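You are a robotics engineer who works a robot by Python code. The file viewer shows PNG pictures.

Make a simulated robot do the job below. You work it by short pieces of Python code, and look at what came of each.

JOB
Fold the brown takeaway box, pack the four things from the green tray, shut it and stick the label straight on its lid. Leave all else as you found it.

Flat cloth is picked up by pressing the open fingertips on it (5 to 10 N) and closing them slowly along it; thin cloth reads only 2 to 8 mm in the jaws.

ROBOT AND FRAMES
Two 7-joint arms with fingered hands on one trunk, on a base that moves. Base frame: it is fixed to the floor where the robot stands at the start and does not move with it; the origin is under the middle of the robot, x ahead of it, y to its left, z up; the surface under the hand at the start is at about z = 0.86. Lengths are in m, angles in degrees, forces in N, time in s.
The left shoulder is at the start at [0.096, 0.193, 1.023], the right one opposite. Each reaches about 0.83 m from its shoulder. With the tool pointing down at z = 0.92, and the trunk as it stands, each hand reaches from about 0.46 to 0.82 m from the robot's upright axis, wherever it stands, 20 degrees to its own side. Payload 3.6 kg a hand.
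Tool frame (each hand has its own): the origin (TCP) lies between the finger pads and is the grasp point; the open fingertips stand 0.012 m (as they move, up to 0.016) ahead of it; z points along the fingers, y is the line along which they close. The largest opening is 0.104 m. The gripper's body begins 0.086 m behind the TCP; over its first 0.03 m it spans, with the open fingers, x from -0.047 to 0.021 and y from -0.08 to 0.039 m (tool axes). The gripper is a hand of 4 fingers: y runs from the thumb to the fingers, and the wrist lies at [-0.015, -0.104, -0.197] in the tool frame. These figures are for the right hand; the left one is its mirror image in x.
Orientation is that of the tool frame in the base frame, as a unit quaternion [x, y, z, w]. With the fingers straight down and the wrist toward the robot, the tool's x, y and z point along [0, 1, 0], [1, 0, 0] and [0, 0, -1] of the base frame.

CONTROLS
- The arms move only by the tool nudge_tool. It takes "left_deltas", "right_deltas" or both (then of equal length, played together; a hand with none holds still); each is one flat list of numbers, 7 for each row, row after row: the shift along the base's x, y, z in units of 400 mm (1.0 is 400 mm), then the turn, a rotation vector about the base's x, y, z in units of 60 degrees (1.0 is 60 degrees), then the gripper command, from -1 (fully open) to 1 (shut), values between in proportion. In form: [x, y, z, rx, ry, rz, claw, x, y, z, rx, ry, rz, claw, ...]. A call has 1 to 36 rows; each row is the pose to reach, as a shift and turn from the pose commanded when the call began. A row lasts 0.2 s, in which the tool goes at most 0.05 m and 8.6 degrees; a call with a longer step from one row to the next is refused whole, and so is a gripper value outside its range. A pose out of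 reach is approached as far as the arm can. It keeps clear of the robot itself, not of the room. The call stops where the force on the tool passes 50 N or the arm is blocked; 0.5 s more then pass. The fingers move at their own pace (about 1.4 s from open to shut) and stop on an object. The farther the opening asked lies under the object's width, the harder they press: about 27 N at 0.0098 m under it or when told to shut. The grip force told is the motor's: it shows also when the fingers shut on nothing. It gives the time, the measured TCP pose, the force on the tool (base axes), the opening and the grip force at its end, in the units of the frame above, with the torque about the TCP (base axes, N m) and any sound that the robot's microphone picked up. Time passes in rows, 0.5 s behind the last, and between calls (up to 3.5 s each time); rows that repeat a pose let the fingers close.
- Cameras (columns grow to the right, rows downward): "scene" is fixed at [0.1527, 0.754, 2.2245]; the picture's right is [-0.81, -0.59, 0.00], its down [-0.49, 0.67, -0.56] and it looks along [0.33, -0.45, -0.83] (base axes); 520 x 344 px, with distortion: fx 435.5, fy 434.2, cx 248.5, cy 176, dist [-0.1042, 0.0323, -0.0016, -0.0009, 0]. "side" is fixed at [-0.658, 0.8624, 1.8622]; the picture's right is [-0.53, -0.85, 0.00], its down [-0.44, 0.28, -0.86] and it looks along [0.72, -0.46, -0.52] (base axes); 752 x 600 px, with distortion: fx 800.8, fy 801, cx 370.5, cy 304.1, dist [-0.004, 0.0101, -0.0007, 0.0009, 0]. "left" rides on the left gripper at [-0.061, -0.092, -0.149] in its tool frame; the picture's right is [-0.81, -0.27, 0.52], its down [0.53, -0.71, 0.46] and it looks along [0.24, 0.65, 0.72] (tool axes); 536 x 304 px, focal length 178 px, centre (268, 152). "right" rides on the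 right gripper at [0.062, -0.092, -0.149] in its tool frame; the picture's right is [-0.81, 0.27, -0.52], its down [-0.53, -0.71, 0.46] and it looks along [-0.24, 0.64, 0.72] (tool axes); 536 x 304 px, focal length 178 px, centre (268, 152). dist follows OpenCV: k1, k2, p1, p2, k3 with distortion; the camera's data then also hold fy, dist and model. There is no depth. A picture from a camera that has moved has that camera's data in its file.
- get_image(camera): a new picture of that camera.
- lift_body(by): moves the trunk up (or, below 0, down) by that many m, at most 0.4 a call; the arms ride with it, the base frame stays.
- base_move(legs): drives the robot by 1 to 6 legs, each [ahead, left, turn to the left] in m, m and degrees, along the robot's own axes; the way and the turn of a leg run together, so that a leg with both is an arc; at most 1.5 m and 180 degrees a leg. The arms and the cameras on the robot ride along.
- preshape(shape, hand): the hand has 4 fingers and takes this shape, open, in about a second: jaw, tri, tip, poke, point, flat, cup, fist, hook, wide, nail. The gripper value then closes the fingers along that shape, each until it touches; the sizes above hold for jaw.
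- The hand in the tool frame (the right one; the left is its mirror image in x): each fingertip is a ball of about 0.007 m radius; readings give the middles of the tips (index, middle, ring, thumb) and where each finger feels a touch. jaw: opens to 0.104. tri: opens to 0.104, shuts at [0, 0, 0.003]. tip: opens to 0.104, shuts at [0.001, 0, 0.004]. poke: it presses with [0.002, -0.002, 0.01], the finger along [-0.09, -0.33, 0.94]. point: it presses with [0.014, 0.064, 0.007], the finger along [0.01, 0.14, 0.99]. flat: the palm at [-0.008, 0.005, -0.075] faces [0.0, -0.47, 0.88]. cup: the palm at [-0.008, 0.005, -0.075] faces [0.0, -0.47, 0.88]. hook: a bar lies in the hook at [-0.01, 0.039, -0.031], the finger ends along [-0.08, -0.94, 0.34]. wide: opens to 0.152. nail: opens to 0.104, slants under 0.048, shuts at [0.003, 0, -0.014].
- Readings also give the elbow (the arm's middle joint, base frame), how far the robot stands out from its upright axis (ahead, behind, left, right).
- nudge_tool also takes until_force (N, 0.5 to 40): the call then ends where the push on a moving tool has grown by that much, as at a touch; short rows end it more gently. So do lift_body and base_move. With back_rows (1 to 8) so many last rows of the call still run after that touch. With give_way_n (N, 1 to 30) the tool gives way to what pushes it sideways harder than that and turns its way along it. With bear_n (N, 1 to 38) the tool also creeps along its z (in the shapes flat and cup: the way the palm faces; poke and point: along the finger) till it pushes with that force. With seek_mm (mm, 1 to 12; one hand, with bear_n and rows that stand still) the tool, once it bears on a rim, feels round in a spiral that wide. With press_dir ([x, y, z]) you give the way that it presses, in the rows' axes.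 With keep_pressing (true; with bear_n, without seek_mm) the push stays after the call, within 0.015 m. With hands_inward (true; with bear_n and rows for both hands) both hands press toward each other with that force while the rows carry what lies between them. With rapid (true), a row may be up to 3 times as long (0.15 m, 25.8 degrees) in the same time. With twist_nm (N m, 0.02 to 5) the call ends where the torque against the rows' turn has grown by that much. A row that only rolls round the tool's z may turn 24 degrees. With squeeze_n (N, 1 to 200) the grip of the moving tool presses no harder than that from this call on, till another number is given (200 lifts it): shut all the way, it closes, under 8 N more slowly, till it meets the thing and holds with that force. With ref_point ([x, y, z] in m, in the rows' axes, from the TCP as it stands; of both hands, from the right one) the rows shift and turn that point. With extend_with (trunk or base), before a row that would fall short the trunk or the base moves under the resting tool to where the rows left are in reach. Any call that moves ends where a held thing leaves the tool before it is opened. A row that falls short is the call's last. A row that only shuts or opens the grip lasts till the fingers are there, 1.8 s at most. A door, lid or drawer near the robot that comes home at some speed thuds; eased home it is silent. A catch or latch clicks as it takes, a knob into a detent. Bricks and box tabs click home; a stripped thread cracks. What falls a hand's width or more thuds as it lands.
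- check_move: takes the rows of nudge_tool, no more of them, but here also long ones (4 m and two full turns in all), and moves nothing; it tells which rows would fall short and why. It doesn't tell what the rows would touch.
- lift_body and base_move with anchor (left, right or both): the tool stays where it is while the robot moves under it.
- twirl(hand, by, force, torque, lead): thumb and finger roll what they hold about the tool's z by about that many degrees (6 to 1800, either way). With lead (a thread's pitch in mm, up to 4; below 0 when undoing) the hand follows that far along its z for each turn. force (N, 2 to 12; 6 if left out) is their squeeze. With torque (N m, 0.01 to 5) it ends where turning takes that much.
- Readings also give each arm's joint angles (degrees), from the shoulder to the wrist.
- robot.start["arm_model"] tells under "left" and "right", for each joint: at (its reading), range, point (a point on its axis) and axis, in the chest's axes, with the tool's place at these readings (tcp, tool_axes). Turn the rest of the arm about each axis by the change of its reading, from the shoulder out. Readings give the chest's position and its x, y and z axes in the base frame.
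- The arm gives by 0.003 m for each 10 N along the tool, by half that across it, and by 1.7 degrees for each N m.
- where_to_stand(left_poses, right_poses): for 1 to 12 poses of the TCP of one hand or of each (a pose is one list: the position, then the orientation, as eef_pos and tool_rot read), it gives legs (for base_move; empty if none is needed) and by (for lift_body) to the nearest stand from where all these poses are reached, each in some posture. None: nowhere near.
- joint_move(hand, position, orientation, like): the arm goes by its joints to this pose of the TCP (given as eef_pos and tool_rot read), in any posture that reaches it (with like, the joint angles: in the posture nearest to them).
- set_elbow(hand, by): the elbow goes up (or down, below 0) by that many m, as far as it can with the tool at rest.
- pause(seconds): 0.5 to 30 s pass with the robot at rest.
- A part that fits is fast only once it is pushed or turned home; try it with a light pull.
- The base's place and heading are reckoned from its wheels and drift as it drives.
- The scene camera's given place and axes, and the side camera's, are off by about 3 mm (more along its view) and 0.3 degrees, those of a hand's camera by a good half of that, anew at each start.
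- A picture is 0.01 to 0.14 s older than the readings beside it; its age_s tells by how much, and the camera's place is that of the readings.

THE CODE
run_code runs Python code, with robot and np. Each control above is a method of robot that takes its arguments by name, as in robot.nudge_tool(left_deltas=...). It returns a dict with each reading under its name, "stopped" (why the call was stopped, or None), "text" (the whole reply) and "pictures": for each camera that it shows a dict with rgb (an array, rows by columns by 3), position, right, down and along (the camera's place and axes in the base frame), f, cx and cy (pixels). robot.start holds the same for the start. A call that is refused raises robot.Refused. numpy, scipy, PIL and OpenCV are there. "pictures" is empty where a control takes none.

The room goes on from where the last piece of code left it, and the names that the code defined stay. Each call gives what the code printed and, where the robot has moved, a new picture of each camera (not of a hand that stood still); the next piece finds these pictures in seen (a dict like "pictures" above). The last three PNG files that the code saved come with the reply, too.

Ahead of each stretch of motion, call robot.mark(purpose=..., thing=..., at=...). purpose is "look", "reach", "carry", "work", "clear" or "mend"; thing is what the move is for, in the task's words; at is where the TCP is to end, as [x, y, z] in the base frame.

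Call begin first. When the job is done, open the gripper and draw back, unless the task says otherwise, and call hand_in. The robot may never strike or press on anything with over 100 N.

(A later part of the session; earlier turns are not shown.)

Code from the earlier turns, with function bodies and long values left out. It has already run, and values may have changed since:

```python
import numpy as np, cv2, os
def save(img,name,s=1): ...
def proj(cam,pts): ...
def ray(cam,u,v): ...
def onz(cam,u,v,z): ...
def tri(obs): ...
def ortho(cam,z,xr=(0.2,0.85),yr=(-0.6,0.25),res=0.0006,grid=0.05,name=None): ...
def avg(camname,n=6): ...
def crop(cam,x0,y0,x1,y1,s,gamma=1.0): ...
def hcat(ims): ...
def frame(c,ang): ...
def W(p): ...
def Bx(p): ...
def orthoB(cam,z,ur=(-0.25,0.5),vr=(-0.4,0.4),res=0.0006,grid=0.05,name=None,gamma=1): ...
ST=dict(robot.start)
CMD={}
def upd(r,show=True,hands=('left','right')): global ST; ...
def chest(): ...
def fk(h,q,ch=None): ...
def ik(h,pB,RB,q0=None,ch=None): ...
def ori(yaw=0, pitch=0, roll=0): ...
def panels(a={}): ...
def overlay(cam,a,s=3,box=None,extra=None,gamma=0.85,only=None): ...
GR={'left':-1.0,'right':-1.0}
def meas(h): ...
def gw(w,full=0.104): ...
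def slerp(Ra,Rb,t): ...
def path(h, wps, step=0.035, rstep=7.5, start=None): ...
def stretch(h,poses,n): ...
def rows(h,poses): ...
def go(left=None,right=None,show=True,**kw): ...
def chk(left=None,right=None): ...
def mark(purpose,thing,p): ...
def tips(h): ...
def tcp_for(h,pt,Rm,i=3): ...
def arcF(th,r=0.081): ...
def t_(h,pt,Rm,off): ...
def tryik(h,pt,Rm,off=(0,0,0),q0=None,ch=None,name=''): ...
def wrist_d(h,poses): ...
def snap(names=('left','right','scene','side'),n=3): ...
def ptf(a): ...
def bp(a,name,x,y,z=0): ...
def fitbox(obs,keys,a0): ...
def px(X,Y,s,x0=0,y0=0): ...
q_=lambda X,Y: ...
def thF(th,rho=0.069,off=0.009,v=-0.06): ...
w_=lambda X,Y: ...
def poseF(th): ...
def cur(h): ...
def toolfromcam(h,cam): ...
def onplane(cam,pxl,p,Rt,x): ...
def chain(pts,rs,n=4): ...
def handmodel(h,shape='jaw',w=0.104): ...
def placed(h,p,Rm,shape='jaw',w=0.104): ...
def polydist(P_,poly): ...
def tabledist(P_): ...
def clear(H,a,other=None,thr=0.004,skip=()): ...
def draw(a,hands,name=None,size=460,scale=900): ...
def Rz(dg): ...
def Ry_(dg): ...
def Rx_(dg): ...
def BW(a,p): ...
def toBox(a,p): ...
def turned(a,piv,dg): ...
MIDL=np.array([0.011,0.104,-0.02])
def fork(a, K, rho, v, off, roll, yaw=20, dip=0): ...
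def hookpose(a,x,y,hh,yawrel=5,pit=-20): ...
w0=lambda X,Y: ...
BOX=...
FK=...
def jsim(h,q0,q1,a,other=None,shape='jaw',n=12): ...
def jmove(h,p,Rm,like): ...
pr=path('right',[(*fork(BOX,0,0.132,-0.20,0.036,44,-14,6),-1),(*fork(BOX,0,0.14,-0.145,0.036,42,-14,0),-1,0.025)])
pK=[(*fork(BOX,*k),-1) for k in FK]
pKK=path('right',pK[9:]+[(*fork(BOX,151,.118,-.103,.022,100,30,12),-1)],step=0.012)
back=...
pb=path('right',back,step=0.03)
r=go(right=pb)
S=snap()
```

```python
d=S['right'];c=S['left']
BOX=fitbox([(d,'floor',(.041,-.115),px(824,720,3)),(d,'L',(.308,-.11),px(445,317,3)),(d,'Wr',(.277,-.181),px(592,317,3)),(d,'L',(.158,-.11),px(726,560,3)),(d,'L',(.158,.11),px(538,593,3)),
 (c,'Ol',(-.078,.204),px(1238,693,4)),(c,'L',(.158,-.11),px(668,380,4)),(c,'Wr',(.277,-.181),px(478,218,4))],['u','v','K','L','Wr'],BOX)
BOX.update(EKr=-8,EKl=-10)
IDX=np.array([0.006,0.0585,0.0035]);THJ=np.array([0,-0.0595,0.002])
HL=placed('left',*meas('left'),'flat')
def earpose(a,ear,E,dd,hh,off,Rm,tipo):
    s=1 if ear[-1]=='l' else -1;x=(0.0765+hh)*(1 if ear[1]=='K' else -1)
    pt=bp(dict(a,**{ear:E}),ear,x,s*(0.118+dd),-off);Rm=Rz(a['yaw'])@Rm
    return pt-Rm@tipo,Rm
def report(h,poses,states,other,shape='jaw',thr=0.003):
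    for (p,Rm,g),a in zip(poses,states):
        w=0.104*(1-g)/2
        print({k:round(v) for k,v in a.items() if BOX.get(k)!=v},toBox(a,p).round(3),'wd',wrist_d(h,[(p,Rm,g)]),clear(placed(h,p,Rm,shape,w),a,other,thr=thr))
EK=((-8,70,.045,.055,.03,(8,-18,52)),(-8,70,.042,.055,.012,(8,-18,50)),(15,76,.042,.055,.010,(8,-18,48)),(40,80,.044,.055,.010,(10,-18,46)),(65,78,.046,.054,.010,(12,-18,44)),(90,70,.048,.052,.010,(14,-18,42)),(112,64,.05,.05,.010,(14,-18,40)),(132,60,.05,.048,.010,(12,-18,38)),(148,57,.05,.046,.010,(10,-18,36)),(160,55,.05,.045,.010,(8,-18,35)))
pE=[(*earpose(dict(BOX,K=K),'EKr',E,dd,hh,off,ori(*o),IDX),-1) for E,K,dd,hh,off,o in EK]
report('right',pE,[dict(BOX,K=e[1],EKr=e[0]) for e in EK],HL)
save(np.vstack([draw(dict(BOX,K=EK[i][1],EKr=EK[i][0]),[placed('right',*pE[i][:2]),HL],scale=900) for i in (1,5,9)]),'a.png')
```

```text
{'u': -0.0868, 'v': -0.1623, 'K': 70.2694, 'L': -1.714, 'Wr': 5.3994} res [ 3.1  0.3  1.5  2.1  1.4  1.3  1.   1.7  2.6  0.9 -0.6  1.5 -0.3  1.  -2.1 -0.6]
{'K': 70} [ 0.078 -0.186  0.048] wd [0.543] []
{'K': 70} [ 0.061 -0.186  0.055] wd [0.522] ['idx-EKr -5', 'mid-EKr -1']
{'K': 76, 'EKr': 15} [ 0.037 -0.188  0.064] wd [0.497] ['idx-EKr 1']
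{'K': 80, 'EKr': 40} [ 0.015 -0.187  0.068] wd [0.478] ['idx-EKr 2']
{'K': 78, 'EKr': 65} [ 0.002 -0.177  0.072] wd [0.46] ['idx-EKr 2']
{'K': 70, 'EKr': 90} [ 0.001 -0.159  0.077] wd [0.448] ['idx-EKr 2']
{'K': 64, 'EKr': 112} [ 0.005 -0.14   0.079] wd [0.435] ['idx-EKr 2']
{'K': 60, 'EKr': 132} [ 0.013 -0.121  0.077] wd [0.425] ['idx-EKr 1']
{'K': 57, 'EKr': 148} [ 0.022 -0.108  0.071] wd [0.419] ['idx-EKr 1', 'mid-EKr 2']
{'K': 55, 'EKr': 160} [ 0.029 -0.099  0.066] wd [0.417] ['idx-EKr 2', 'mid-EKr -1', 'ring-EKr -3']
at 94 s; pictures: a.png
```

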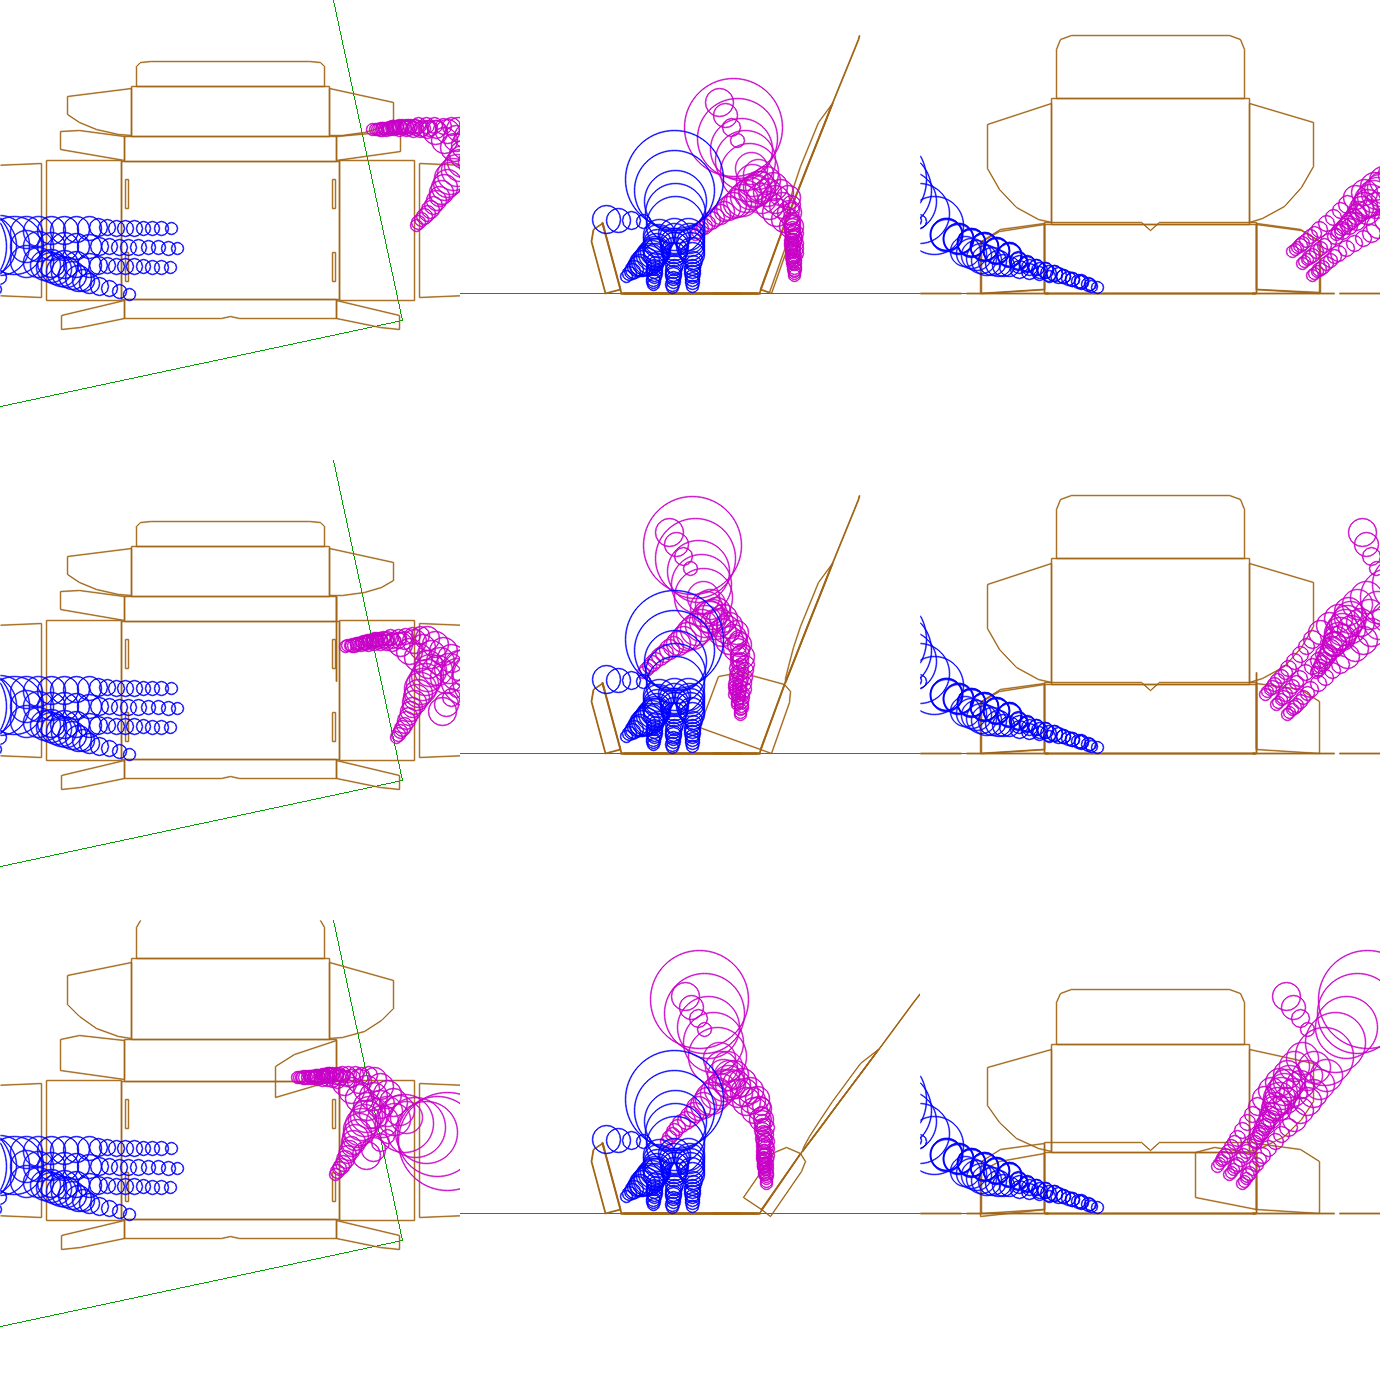

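```python
RL=Rz(BOX['yaw'])@ori(-90,11);pL=BW(BOX,[-0.006,0.035,0.008])-RL@MIDL
HL=placed('left',pL,RL,'flat');print(clear(HL,dict(BOX,F=90,K=90)))
EK=((-8,70,.045,.055,.03,(8,-18,52)),(-8,70,.042,.055,.016,(8,-18,50)),(15,76,.042,.055,.010,(8,-18,48)),(40,80,.044,.054,.010,(10,-18,45)),(65,78,.046,.05,.010,(10,-18,41)),(90,70,.048,.046,.010,(8,-18,36)),(112,64,.05,.041,.010,(4,-18,31)),(130,60,.05,.038,.010,(0,-18,27)),(146,56,.05,.036,.010,(-5,-18,24)))
pE=[(*earpose(dict(BOX,K=K),'EKr',E,dd,hh,off,ori(*o),IDX),-1) for E,K,dd,hh,off,o in EK]
report('right',pE,[dict(BOX,K=e[1],EKr=e[0]) for e in EK],HL)
pa=path('right',[pE[0]]);report('right',pa,[BOX]*len(pa),HL)
pl0,Rl0=meas('left');CMD.pop('left',None)
pl=path('left',[(pl0+[0.003,-0.004,0.009],None,None),(pL+[0,0,0.007],RL,None,0.015),(pL+[0,0,0.002],RL,None)])
pe=path('right',pE[1:],start=pE[0],step=0.018)
r=chk(right=pa+pe)
if 'every row' in r['text']:
    mark('reach','takeaway box back right ear',pE[0][0])
    r=go(left=pl,right=pa)
    r=go(left=[(pL,RL,GR['left'])]*5,bear_n=13,press_dir=[0,0,-1]);print(toBox(BOX,tips('left')))
    mark('work','takeaway box back right ear',pE[-1][0])
    r=go(right=pe);print(ST['left_wrist_force'],toBox(BOX,tips('right')))
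    S=snap();a=dict(BOX,K=56,EKr=146)
    save(overlay(S['left'],a,4,(0,0,400,304),extra=tips('right')),'a.png')
    save(overlay(S['right'],a,3,(0,0,536,304),extra=tips('right')),'b.png')
    save(crop(S['scene'],300,50,480,200,6),'c.png')
```

```text
['idx-floor 3', 'mid-floor -0', 'mid-table 1', 'ring-floor 1', 'ring-table 3']
{'K': 70} [ 0.078 -0.186  0.048] wd [0.543] []
{'K': 70} [ 0.064 -0.185  0.053] wd [0.525] ['idx-EKr -1', 'mid-EKr 2']
{'K': 76, 'EKr': 15} [ 0.037 -0.188  0.064] wd [0.497] ['idx-EKr 1']
{'K': 80, 'EKr': 40} [ 0.015 -0.187  0.068] wd [0.475] ['idx-EKr 2']
{'K': 78, 'EKr': 65} [-0.    -0.174  0.069] wd [0.445] ['idx-EKr 2']
{'K': 70, 'EKr': 90} [-0.004 -0.153  0.073] wd [0.412] ['idx-EKr 2']
{'K': 64, 'EKr': 112} [-0.004 -0.128  0.074] wd [0.38] ['idx-EKr 2']
{'K': 60, 'EKr': 130} [ 0.002 -0.109  0.072] wd [0.362] ['idx-EKr 1']
{'K': 56, 'EKr': 146} [ 0.011 -0.092  0.067] wd [0.352] ['idx-EKr 2']
{} [ 0.09  -0.185  0.094] wd [0.518] []
{} [ 0.087 -0.185  0.082] wd [0.526] []
{} [ 0.084 -0.186  0.071] wd [0.533] []
{} [ 0.081 -0.186  0.059] wd [0.539] []
{} [ 0.078 -0.186  0.048] wd [0.543] []
every row is in reach
right fingertips at the last pose, as now bent (base frame): [[0.31, -0.529, 0.908], [0.301, -0.541, 0.901], [0.292, -0.556, 0.897], [0.208, -0.481, 0.944]]
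t 98.4 stopped: None
  left B [-0.0747 -0.0297  0.8329] y [-0.2  -0.96  0.18] z [-0.05 -0.18 -0.98] F_B [ 0.3  0.1 -0.8] w 0.0961 gf 0.0 q [73.1, 24.5, -68.6, 82.8, 95.0, -59.9, -62.0]
  right B [-0.0514 -0.3598  0.907 ] y [ 0.96  0.17 -0.22] z [-0.27  0.77 -0.58] F_B [-0.6 -1.1  0. ] w 0.0972 gf 0.1 q [43.4, 46.1, 7.7, 63.2, 92.1, -90.7, -6.3]
  > left joints allow a turn about the tool's z of: [130.0, -150.0]
  > right joints allow a turn about the tool's z of: [120.0, -30.0]
t 99.9 stopped: None
  left B [-0.0737 -0.0296  0.822 ] y [-0.2  -0.96  0.22] z [-0.04 -0.21 -0.98] F_B [-0.1  2.   9.8] w 0.0 gf 0.1 q [71.1, 24.3, -67.6, 80.9, 96.3, -58.9, -66.0]
  > left_mean force: [0.95, 2.6, 8.15]
  > left_touch: [[-0.0116, 0.0973, -0.0215], [0.0112, 0.1081, -0.018], [0.0328, 0.0982, -0.0206], -]
  > right_mean force: [-0.01, -0.2, 0.04]
  > left joints allow a turn about the tool's z of: [120.0, -170.0]
[[-0.0269  0.0424  0.0082]
 [-0.0044  0.031   0.0079]
 [ 0.0184  0.0423  0.0083]
 [-0.0546  0.0876  0.0195]]
t 104.2 stopped: None
  right B [-0.1    -0.2533  0.9268] y [ 0.94 -0.17 -0.31] z [-0.19  0.47 -0.86] F_B [-0.2  0.2  1.2] w 0.0943 gf 0.0 q [24.9, 50.7, 4.4, 119.8, 62.3, -84.5, 45.3]
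  > left_touch: [[-0.0108, 0.0928, -0.0174], [0.011, 0.1044, -0.0155], [0.0323, 0.0959, -0.0182], -]
  > right_touch: [[0.0093, 0.0572, 0.0108], -, -, -]
  > right joints allow a turn about the tool's z of: [140.0, -200.0]
[-1.0, -0.1, 12.7] [[ 0.0544 -0.0831  0.0493]
 [ 0.0595 -0.0989  0.0408]
 [ 0.0603 -0.116   0.0367]
 [-0.0502 -0.093   0.0837]]
at 105 s; pictures: scene, right, left, side, a.png, b.png, c.png
```

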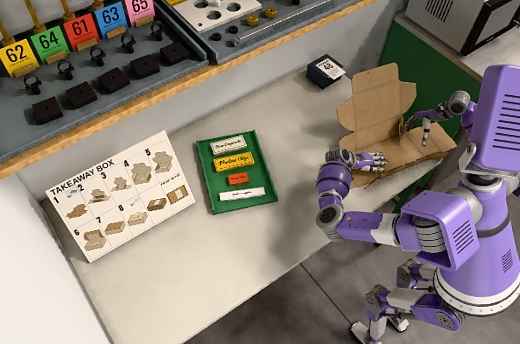

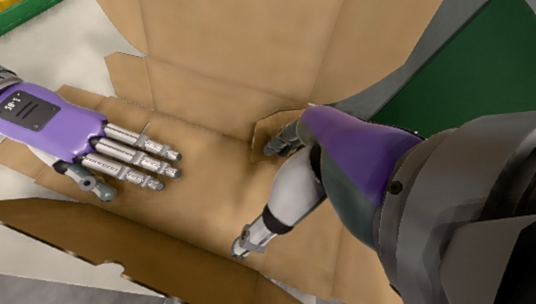

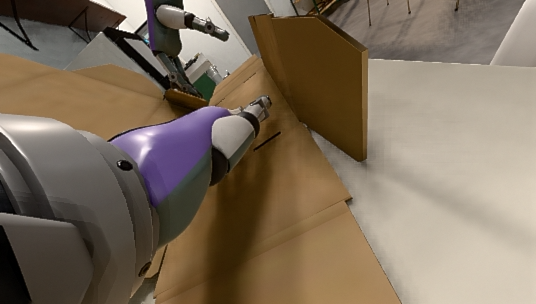

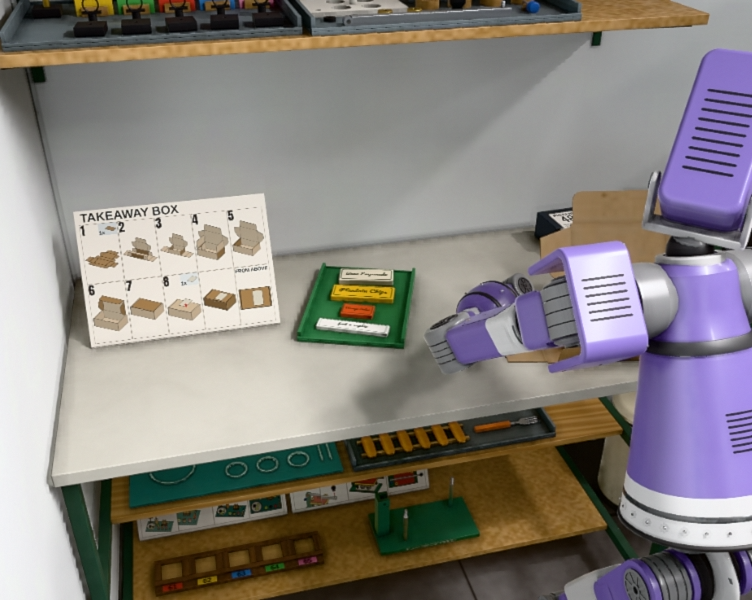

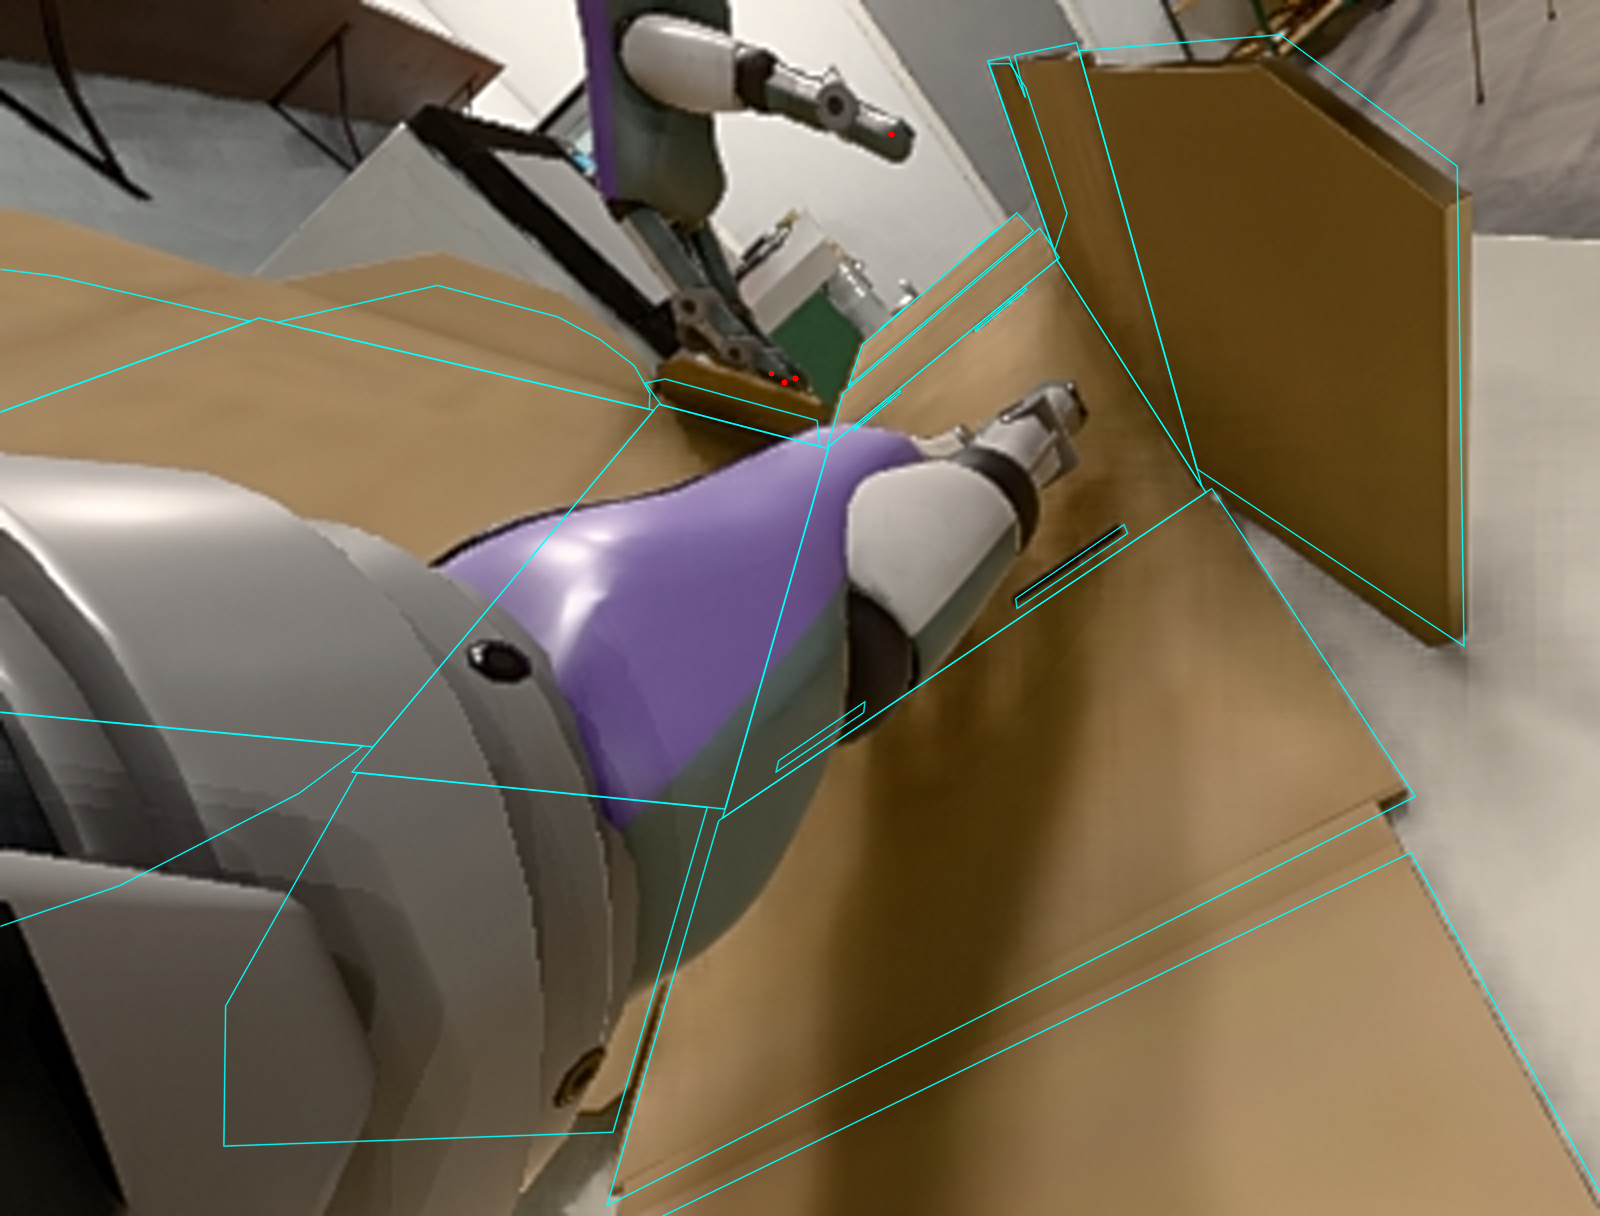

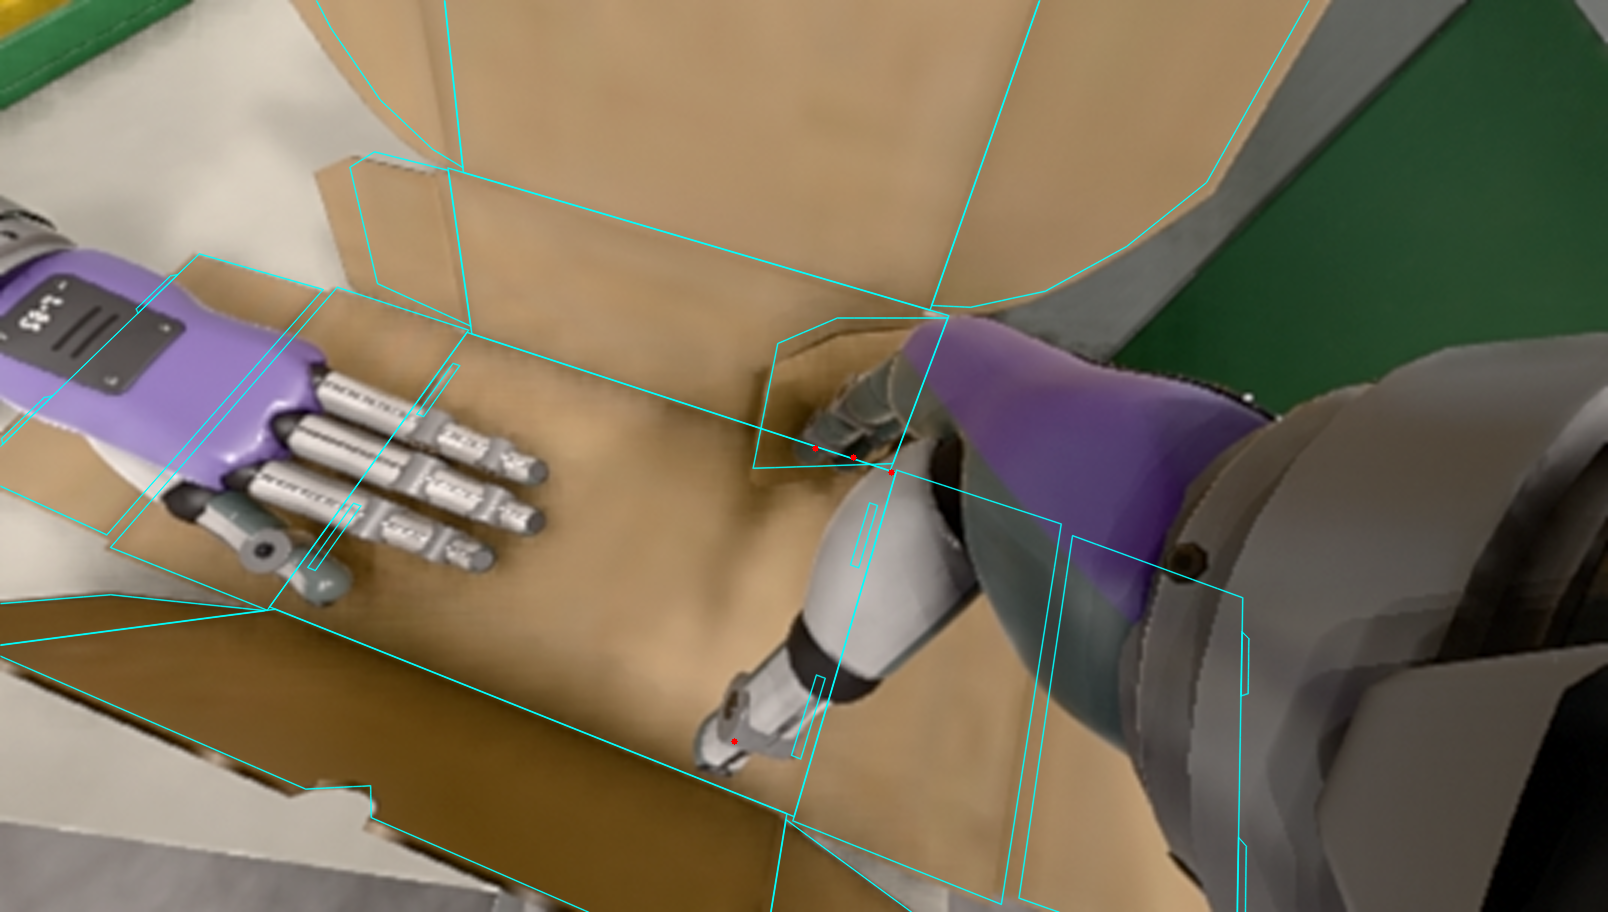

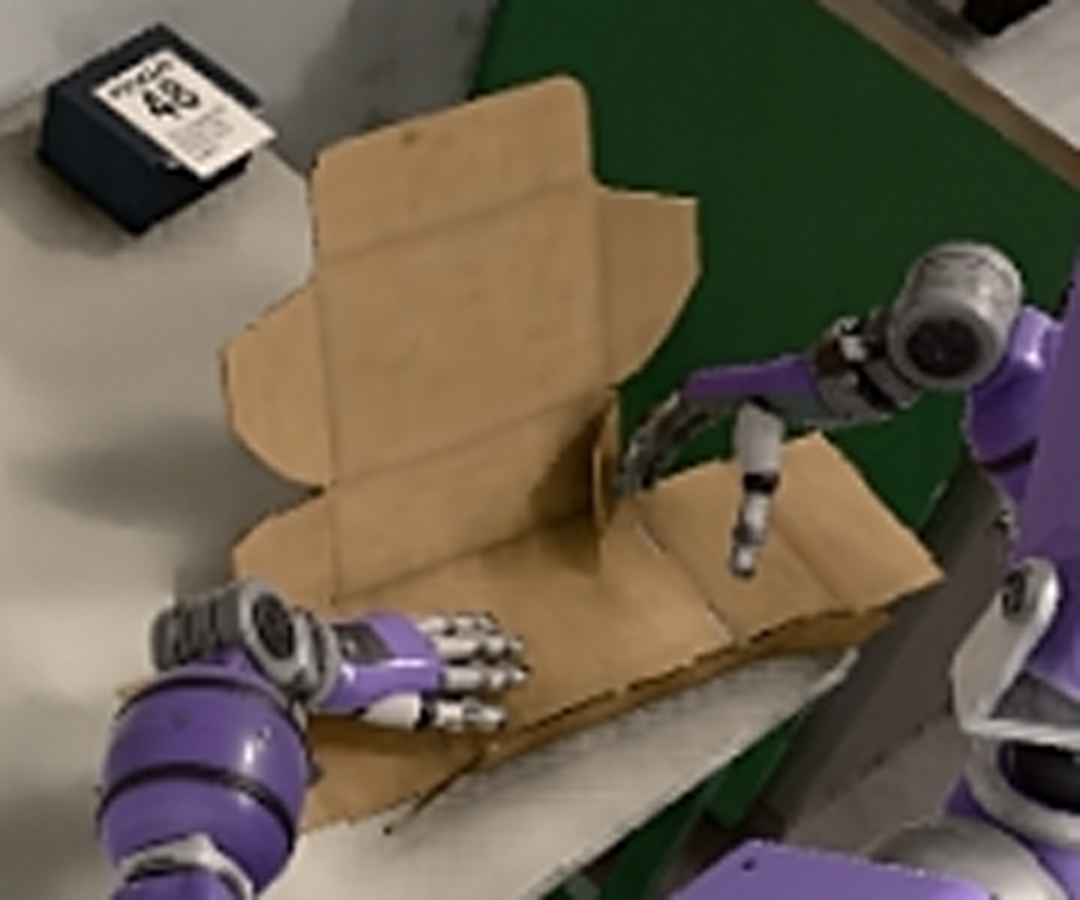

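```python
def tippose(a,pt,o,tipo=IDX):
    Rm=Rz(a['yaw'])@ori(*o);return BW(a,pt)-Rm@tipo,Rm
BOX.update(EKr=70,EKl=0,K=69)
rel=[(*earpose(dict(BOX,K=K),'EKr',E,dd,hh,off,ori(*o),IDX),-1) for E,K,dd,hh,off,o in ((120,62,.052,.042,.012,(2,-20,30)),(92,67,.054,.05,.012,(8,-22,36)),(64,69,.058,.055,.013,(10,-20,38)))]
trav=[(*tippose(BOX,[-0.01,-0.20,0.065],(10,-14,34)),-1),(*tippose(BOX,[-0.08,-0.215,0.06],(8,-6,28)),-1),(*tippose(BOX,[-0.125,-0.195,0.055],(6,0,24)),-1)]
EF=((-14,75,.05,.05,.016,(5,2,22)),(12,81,.05,.05,.010,(5,0,22)),(38,84,.05,.05,.010,(8,-2,22)),(64,81,.05,.048,.010,(10,-4,22)),(90,75,.05,.045,.010,(12,-6,22)),(112,69,.05,.041,.010,(14,-8,22)),(131,65,.05,.038,.010,(16,-10,22)),(148,62,.05,.036,.010,(18,-12,22)))
pE=[(*earpose(dict(BOX,F=F),'EFr',E,dd,hh,off,ori(*o),IDX),-1) for E,F,dd,hh,off,o in EF]
HL=placed('left',*meas('left'),'flat')
pa=path('right',rel,step=0.025);pt_=path('right',trav+[pE[0]],start=pa[-1])
report('right',pa[-2:]+pt_,[BOX]*(len(pt_)+2),HL)
report('right',pE,[dict(BOX,F=e[1],EFr=e[0]) for e in EF],HL)
pe=path('right',pE[1:],start=pE[0],step=0.018)
r=chk(right=pa+pt_+pe)
```

```text
{} [-0.    -0.169  0.083] wd [0.435] ['idx-EKr -3']
{} [ 0.003 -0.183  0.083] wd [0.447] []
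{} [-0.019 -0.197  0.08 ] wd [0.429] []
{} [-0.041 -0.211  0.078] wd [0.413] []
{} [-0.062 -0.224  0.076] wd [0.399] []
{} [-0.087 -0.227  0.073] wd [0.373] []
{} [-0.111 -0.23   0.069] wd [0.349] []
{} [-0.136 -0.233  0.066] wd [0.327] []
{} [-0.159 -0.22   0.061] wd [0.297] []
{} [-0.182 -0.208  0.056] wd [0.269] []
{} [-0.178 -0.191  0.048] wd [0.256] []
{} [-0.174 -0.174  0.04 ] wd [0.244] []
{} [-0.174 -0.174  0.04 ] wd [0.244] []
{'F': 81, 'EFr': 12} [-0.141 -0.181  0.05 ] wd [0.258] ['idx-EFr 2']
{'F': 84, 'EFr': 38} [-0.116 -0.179  0.055] wd [0.277] ['idx-EFr 2']
{'F': 81, 'EFr': 64} [-0.1   -0.167  0.059] wd [0.285] ['idx-EFr 1']
{'EFr': 90} [-0.094 -0.149  0.063] wd [0.283] ['idx-EFr 2']
{'F': 69, 'EFr': 112} [-0.098 -0.132  0.065] wd [0.279] ['idx-EFr 1']
{'F': 65, 'EFr': 131} [-0.104 -0.119  0.064] wd [0.275] ['idx-EFr 1']
{'F': 62, 'EFr': 148} [-0.113 -0.109  0.06 ] wd [0.273] ['idx-EFr 2']
every row is in reach
right fingertips at the last pose, as now bent (base frame): [[0.199, -0.464, 0.907], [0.195, -0.479, 0.899], [0.193, -0.496, 0.896], [0.085, -0.453, 0.932]]
at 107 s; pictures: scene, left, side
```

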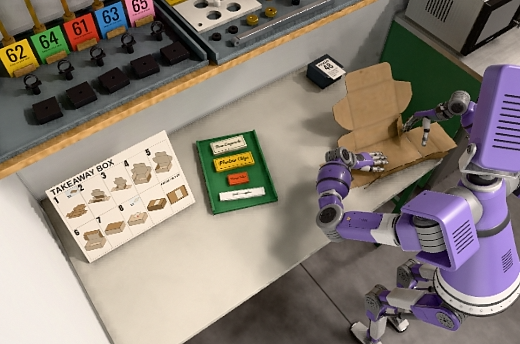

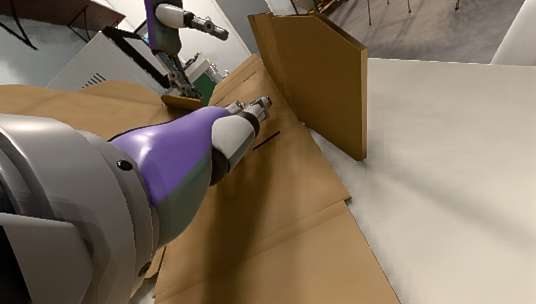

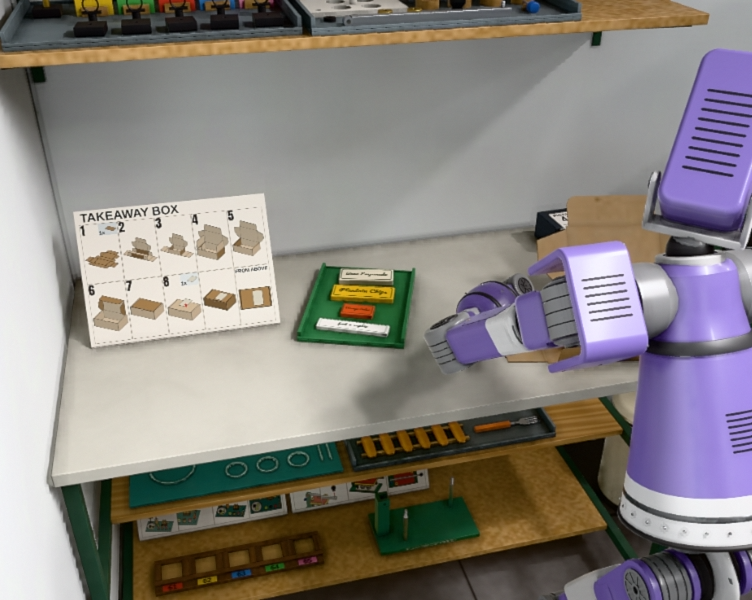

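```python
trav=[(*tippose(BOX,[-0.01,-0.205,0.065],(12,-14,36)),-1),(*tippose(BOX,[-0.08,-0.218,0.06],(14,-6,34)),-1),(*tippose(BOX,[-0.125,-0.195,0.055],(14,0,32)),-1)]
EF=((-14,75,.05,.05,.018,(14,0,32)),(12,81,.05,.05,.010,(14,-2,31)),(38,84,.05,.05,.010,(14,-3,29)),(64,81,.05,.048,.010,(15,-4,27)),(90,75,.05,.045,.010,(16,-6,25)),(112,69,.05,.041,.010,(17,-8,24)),(131,65,.05,.038,.010,(18,-10,24)),(150,62,.05,.036,.010,(20,-12,24)))
pE=[(*earpose(dict(BOX,F=F),'EFr',E,dd,hh,off,ori(*o),IDX),-1) for E,F,dd,hh,off,o in EF]
pt_=path('right',trav+[pE[0]],start=pa[-1]);pe=path('right',pE[1:],start=pE[0],step=0.018)
relF=[(*earpose(dict(BOX,F=F),'EFr',E,dd,hh,off,ori(*o),IDX),-1) for E,F,dd,hh,off,o in ((122,68,.052,.041,.012,(18,-8,26)),(92,73,.054,.048,.012,(16,-6,32)),(60,75,.058,.053,.015,(14,-6,40)))]
pr2=path('right',relF+[(*tippose(BOX,[-0.045,-0.215,0.065],(12,-6,48)),-1)],start=pe[-1],step=0.025)
for p,Rm,g in pt_: 
    cl=clear(placed('right',p,Rm),BOX,HL,thr=0.002)
    if cl: print(cl)
mark('reach','takeaway box front right ear',pE[0][0])
r=go(right=pa+pt_);S1_=snap(('left','right'),1)
mark('work','takeaway box front right ear',pE[-1][0])
r=go(right=pe);S2_=snap(('left','right'),1)
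mark('clear','takeaway box front right ear',pr2[-1][0])
r=go(right=pr2);print(ST['left_wrist_force'])
S=snap();BOX['EFr']=70
save(hcat([overlay(S2_['left'],dict(BOX,F=62,EFr=150),3,(100,0,400,304)),overlay(S2_['right'],dict(BOX,F=62,EFr=150),3,(100,0,350,304))]),'c.png')
save(overlay(S['left'],BOX,4,(0,0,400,304),extra=tips('right')),'a.png')
save(overlay(S['right'],BOX,3,(0,0,536,304),extra=tips('right')),'b.png')
```

```text
['ring-EFr 2']
t 110.4 stopped: None
  right B [-0.2961 -0.3084  0.8993] y [ 1.    0.   -0.03] z [-0.03  0.53 -0.85] F_B [-3.  -5.3  1.9] w 0.0957 gf 0.0 q [-16.8, 15.3, 55.4, 131.3, 83.0, -85.9, -9.7]
  > left_touch: [-, [0.0119, 0.1038, -0.0159], -, -]
  > right_touch: [-, [-0.0085, 0.0679, -0.0094], -, -]
  > right joints allow a turn about the tool's z of: [30.0, -190.0]
t 113.6 stopped: None
  right B [-0.2235 -0.246   0.9195] y [ 0.96  0.19 -0.22] z [-0.28  0.36 -0.89] F_B [ 0.1 -0.6  0.2] w 0.0968 gf 0.0 q [0.1, 37.6, 29.7, 135.5, 70.4, -91.7, 15.0]
  > left_touch: [-, [0.0109, 0.1043, -0.0155], -, -]
  > right_touch: [[0.0101, 0.0584, 0.0061], -, -, -]
  > right joints allow a turn about the tool's z of: [130.0, -200.0]
t 115.8 stopped: None
  right B [-0.2363 -0.3733  0.9254] y [ 0.99  0.07 -0.1 ] z [-0.12  0.74 -0.66] F_B [-0.3 -0.9 -0.7] w 0.0957 gf 0.0 q [-2.2, 34.5, 51.2, 102.6, 97.0, -94.6, -5.4]
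  > left_touch: [-, [0.0104, 0.1049, -0.0151], -, -]
  > right joints allow a turn about the tool's z of: [210.0, -90.0]
[1.2, -0.2, 12.2]
at 116 s; pictures: scene, right, side, c.png, a.png, b.png
```

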